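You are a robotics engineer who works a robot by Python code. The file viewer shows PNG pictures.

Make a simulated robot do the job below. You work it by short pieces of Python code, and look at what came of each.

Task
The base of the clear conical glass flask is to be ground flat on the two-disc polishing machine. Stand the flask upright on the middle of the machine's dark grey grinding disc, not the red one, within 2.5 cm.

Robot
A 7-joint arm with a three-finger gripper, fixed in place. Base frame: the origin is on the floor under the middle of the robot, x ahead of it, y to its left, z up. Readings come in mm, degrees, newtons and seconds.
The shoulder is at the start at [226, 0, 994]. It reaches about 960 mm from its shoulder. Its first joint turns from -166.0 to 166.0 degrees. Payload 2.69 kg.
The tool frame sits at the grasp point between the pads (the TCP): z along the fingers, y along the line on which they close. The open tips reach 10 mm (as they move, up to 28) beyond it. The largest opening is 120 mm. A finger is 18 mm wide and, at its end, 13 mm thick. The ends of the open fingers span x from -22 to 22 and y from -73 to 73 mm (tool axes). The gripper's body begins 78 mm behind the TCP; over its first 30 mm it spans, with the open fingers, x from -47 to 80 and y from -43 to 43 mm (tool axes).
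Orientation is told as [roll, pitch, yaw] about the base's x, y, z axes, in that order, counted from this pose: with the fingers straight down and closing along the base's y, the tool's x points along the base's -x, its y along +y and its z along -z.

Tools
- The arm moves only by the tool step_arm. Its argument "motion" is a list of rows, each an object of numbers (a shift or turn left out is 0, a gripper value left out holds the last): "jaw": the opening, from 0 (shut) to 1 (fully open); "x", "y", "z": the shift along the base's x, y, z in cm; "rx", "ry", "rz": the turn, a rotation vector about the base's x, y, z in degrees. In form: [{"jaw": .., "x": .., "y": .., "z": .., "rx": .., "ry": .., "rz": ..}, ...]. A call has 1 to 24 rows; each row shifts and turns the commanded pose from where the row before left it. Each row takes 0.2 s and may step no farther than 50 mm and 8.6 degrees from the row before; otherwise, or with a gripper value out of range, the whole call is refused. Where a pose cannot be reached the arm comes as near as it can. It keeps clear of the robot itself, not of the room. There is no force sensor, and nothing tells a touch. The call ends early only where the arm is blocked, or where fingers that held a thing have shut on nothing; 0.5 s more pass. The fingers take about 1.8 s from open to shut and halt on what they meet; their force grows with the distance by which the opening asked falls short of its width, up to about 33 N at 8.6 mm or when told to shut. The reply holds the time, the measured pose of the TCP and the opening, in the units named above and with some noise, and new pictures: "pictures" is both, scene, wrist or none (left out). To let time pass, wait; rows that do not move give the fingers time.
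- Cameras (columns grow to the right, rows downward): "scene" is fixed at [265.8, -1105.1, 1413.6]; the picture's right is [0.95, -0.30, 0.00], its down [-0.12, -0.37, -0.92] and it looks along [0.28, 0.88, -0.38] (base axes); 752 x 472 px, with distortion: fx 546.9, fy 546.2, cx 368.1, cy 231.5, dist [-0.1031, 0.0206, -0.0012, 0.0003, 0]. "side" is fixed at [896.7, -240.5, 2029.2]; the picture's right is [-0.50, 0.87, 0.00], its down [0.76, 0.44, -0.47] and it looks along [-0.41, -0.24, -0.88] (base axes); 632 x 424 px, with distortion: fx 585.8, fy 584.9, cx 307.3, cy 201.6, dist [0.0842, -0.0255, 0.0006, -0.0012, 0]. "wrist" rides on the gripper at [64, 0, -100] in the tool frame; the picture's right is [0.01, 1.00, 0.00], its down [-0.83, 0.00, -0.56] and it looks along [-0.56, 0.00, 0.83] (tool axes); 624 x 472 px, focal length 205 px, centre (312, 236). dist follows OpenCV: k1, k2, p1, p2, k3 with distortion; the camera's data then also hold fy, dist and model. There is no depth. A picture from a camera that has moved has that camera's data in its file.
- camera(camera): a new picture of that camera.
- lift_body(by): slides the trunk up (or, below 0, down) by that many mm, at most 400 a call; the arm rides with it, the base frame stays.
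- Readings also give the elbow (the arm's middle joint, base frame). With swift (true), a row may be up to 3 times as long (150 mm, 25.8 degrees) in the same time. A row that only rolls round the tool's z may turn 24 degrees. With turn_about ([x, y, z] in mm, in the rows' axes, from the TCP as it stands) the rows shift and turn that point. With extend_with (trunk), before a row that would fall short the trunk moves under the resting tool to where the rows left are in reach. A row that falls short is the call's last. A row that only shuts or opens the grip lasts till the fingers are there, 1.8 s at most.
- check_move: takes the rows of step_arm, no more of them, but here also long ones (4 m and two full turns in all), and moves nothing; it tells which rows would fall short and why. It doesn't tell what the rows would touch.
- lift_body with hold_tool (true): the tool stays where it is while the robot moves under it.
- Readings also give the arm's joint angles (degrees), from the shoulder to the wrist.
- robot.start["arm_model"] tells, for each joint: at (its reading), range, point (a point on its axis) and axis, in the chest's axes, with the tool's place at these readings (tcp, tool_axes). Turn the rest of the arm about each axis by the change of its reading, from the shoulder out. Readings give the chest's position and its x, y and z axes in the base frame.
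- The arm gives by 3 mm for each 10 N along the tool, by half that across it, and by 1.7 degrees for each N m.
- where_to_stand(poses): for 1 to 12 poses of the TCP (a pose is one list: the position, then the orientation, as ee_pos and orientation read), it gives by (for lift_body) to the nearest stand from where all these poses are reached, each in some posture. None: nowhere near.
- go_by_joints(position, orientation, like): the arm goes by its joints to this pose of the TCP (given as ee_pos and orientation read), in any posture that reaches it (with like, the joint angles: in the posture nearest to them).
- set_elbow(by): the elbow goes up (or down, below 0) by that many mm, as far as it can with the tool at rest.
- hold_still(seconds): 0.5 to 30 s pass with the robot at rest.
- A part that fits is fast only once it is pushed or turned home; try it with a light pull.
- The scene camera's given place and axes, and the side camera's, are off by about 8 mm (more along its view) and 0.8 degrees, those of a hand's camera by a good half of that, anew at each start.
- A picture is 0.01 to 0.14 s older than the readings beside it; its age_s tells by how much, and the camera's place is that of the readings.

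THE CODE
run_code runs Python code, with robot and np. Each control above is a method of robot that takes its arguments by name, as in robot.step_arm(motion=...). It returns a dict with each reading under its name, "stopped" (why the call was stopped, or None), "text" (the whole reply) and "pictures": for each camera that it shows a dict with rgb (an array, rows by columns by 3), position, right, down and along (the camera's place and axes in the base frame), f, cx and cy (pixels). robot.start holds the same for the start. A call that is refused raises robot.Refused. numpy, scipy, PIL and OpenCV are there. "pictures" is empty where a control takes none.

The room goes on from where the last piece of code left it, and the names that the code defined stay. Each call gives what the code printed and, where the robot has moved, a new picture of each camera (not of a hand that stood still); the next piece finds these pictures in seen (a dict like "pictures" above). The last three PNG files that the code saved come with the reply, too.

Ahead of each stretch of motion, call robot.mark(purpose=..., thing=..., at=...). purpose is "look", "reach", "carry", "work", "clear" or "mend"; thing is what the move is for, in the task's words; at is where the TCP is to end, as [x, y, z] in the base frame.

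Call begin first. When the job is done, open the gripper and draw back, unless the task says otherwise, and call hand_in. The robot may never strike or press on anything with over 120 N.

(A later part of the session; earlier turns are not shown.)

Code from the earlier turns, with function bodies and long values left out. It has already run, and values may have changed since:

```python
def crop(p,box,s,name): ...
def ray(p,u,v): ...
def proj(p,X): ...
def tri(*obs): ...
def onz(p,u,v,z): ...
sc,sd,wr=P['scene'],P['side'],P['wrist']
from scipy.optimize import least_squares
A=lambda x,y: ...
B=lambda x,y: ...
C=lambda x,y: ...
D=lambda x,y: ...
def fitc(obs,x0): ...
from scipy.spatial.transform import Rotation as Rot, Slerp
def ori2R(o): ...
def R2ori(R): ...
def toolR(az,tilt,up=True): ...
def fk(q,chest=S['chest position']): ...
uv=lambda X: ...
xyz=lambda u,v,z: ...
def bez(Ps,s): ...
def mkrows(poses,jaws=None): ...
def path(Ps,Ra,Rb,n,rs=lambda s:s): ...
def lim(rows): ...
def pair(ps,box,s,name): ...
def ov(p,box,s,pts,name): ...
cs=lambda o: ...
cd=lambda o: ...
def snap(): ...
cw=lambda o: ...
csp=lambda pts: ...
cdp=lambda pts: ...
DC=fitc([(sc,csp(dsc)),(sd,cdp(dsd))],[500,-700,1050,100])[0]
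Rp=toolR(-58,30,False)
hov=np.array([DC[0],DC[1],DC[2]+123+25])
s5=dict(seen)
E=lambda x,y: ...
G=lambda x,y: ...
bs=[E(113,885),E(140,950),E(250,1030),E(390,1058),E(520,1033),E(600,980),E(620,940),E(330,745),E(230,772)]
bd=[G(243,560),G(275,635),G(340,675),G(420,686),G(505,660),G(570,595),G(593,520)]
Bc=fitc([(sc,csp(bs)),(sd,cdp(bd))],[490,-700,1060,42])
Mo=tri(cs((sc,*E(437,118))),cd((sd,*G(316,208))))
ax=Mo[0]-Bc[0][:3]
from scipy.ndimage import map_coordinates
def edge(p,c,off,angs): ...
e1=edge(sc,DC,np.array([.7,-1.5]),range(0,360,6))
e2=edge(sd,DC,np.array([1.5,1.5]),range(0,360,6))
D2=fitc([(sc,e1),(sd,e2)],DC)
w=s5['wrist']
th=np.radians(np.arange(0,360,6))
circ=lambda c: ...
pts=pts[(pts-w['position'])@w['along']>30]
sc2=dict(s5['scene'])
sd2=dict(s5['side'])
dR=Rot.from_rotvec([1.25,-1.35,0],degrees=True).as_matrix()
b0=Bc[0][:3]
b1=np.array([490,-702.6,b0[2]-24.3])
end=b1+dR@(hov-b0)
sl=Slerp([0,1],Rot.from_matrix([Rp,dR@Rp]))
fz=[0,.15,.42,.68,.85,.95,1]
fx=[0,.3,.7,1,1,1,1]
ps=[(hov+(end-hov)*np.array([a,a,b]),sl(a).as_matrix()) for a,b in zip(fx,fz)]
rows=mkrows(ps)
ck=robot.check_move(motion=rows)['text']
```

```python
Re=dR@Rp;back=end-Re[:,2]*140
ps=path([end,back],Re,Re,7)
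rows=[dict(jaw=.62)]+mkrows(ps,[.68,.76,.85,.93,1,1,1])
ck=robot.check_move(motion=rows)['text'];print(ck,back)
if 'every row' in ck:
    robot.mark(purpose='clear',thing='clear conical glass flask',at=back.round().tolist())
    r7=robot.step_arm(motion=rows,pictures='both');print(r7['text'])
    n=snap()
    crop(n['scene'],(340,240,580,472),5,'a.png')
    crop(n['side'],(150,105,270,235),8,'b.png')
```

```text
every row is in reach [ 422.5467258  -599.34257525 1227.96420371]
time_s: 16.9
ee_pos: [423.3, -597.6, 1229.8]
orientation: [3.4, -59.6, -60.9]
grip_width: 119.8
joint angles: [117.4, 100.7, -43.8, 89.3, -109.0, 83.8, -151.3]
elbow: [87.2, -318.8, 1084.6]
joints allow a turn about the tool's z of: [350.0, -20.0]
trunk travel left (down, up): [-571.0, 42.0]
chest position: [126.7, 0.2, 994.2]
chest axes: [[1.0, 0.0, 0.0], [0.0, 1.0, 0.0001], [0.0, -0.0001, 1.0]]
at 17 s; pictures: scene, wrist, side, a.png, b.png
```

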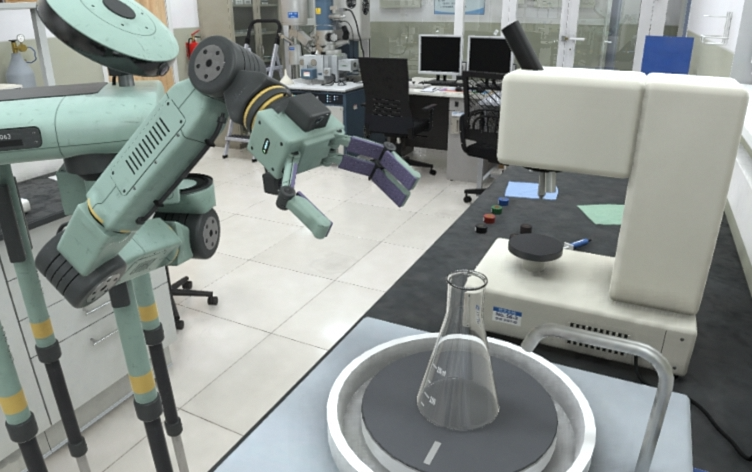

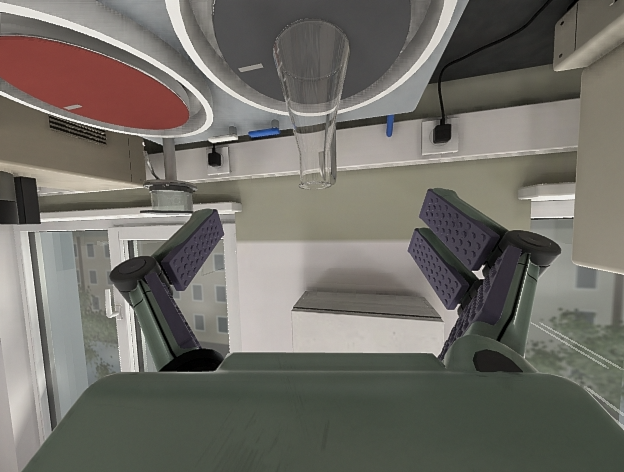

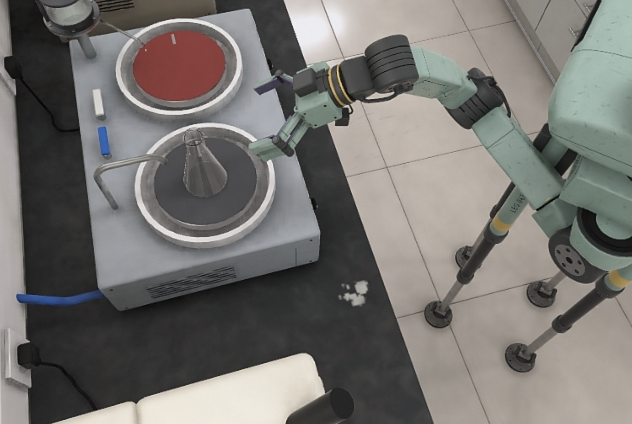

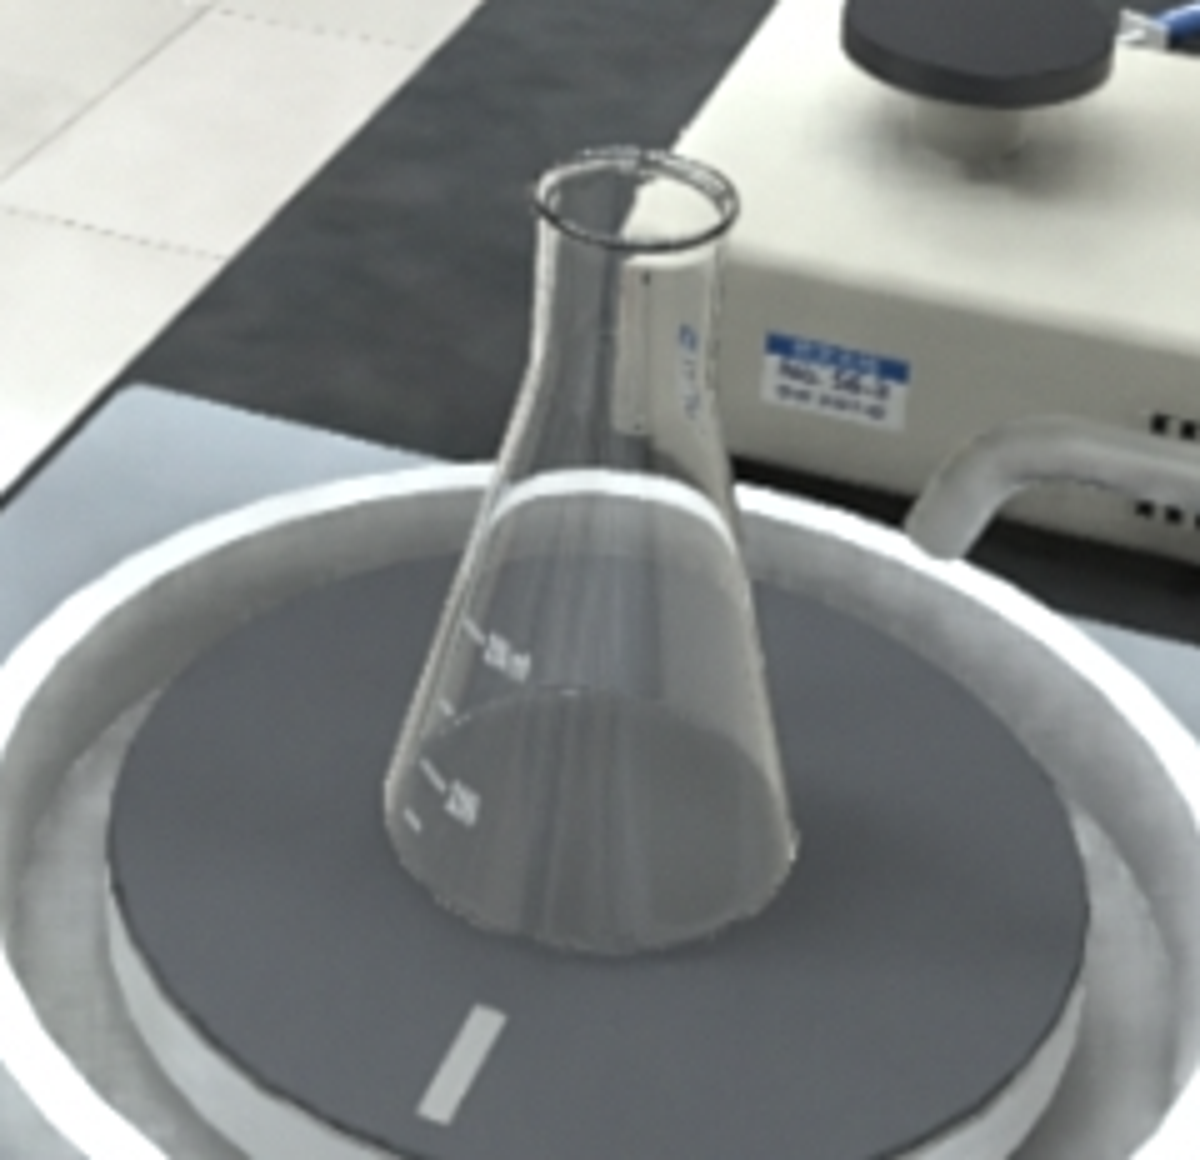

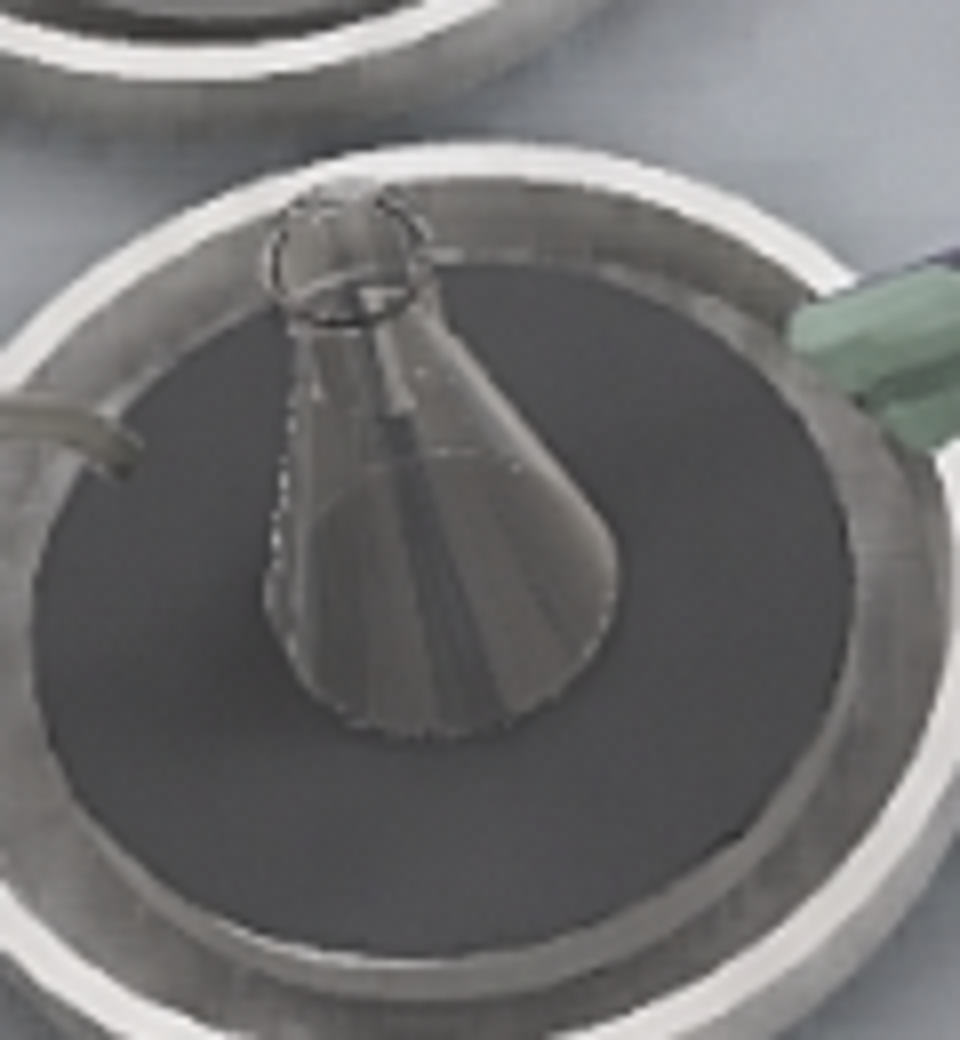

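```python
H=lambda x,y:(340+x/5-.5,240+y/5-.5)
Bf=fitc([(sc,csp([H(385,810),H(440,905),H(600,952),H(740,915),H(797,845),H(570,690)])),(sd,cdp([G(266,600),G(320,705),G(435,740),G(560,690),G(620,570),G(450,451)]))],[490,-700,1035,42])[0]
Mf=tri(cs((sc,*H(636,199))),cd((sd,*G(346,258))))[0]
print('base',Bf,'mouth',Mf,'off middle',np.hypot(*(Bf[:2]-D2[0][:2])))
nb=n;robot.hold_still(seconds=1.0);n=snap()
pair([nb['scene'],n['scene']],(400,250,530,450),4,'a.png')
pair([sc,n['scene']],(440,0,752,472),2,'b.png')
```

```text
base [ 489.5 -702.4 1035.5   41.9] mouth [ 489.3 -701.4 1179.4] off middle 0.509901951359283
at 18 s; pictures: scene, wrist, side, a.png, b.png
```

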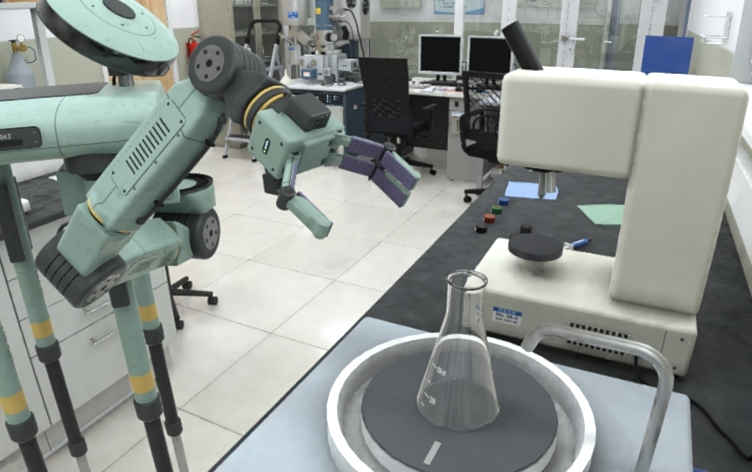

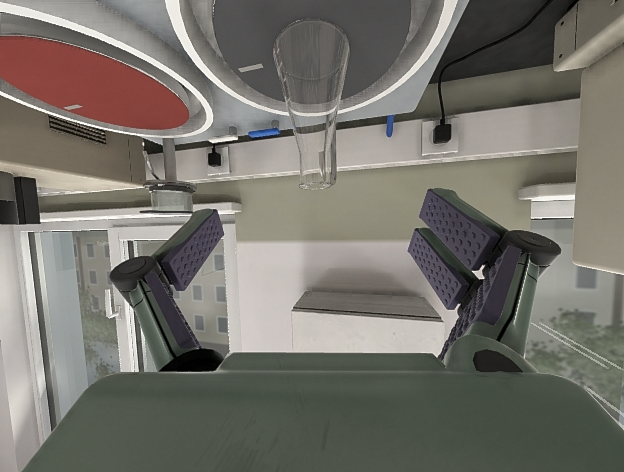

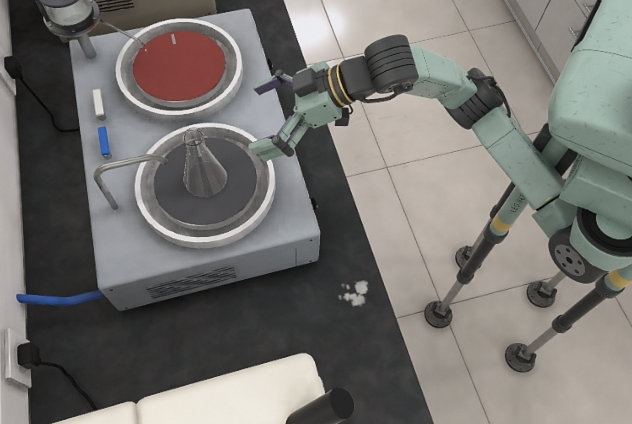

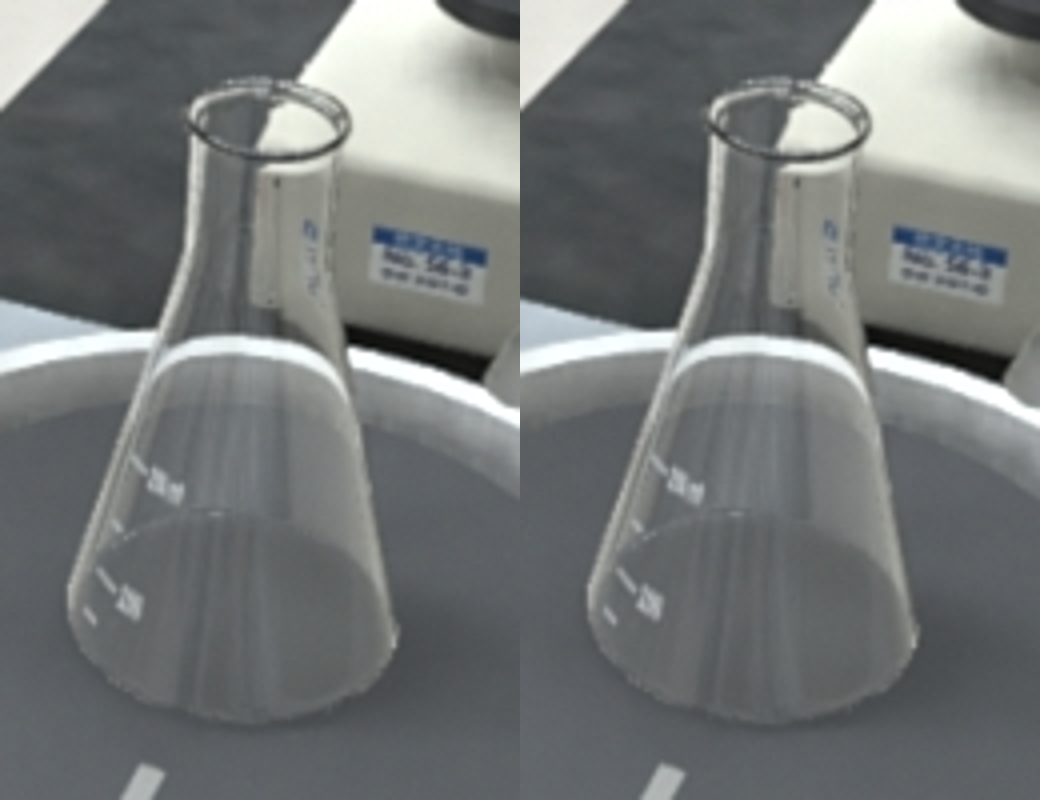

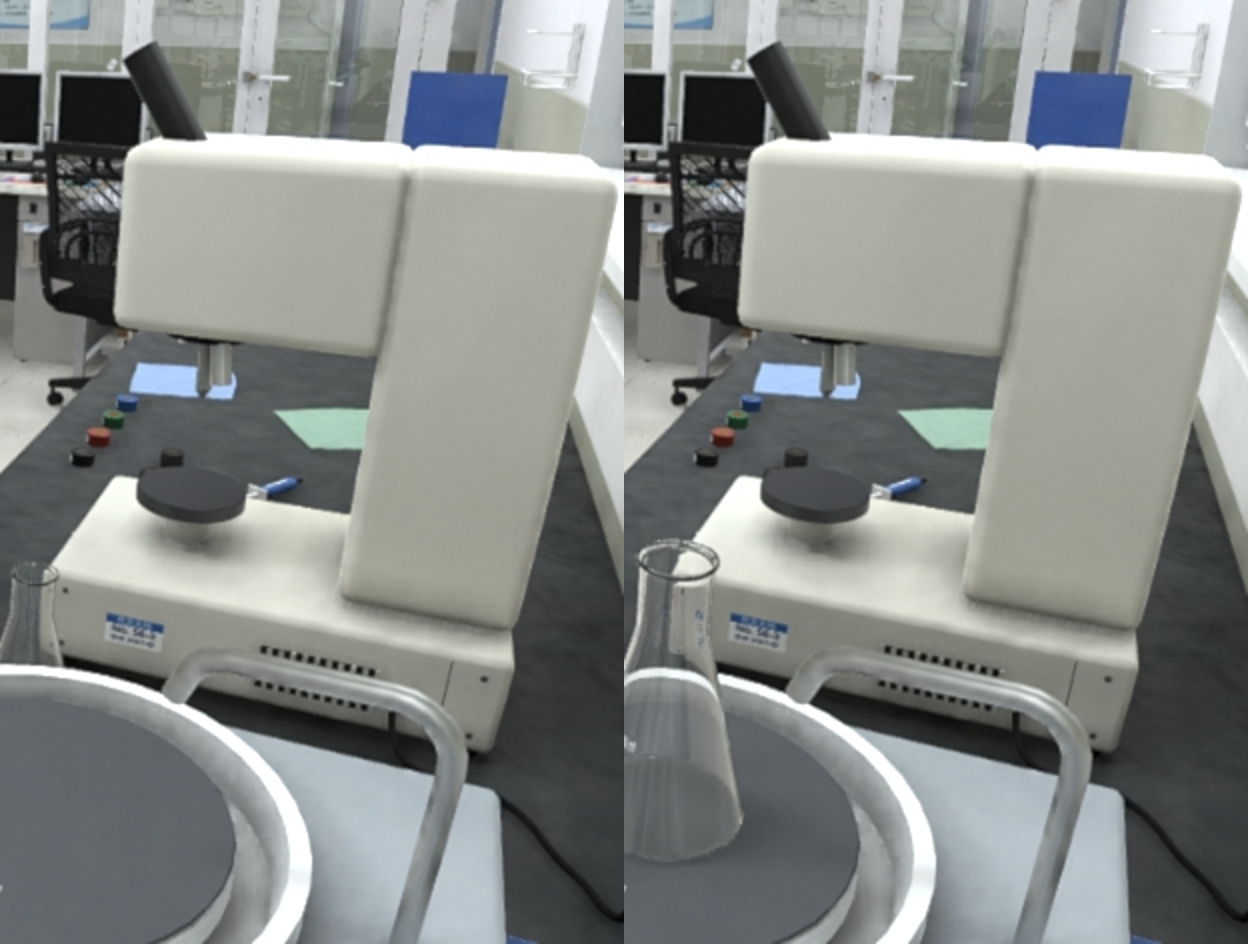

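Request:
hand_in()

```text
Handed in.
```

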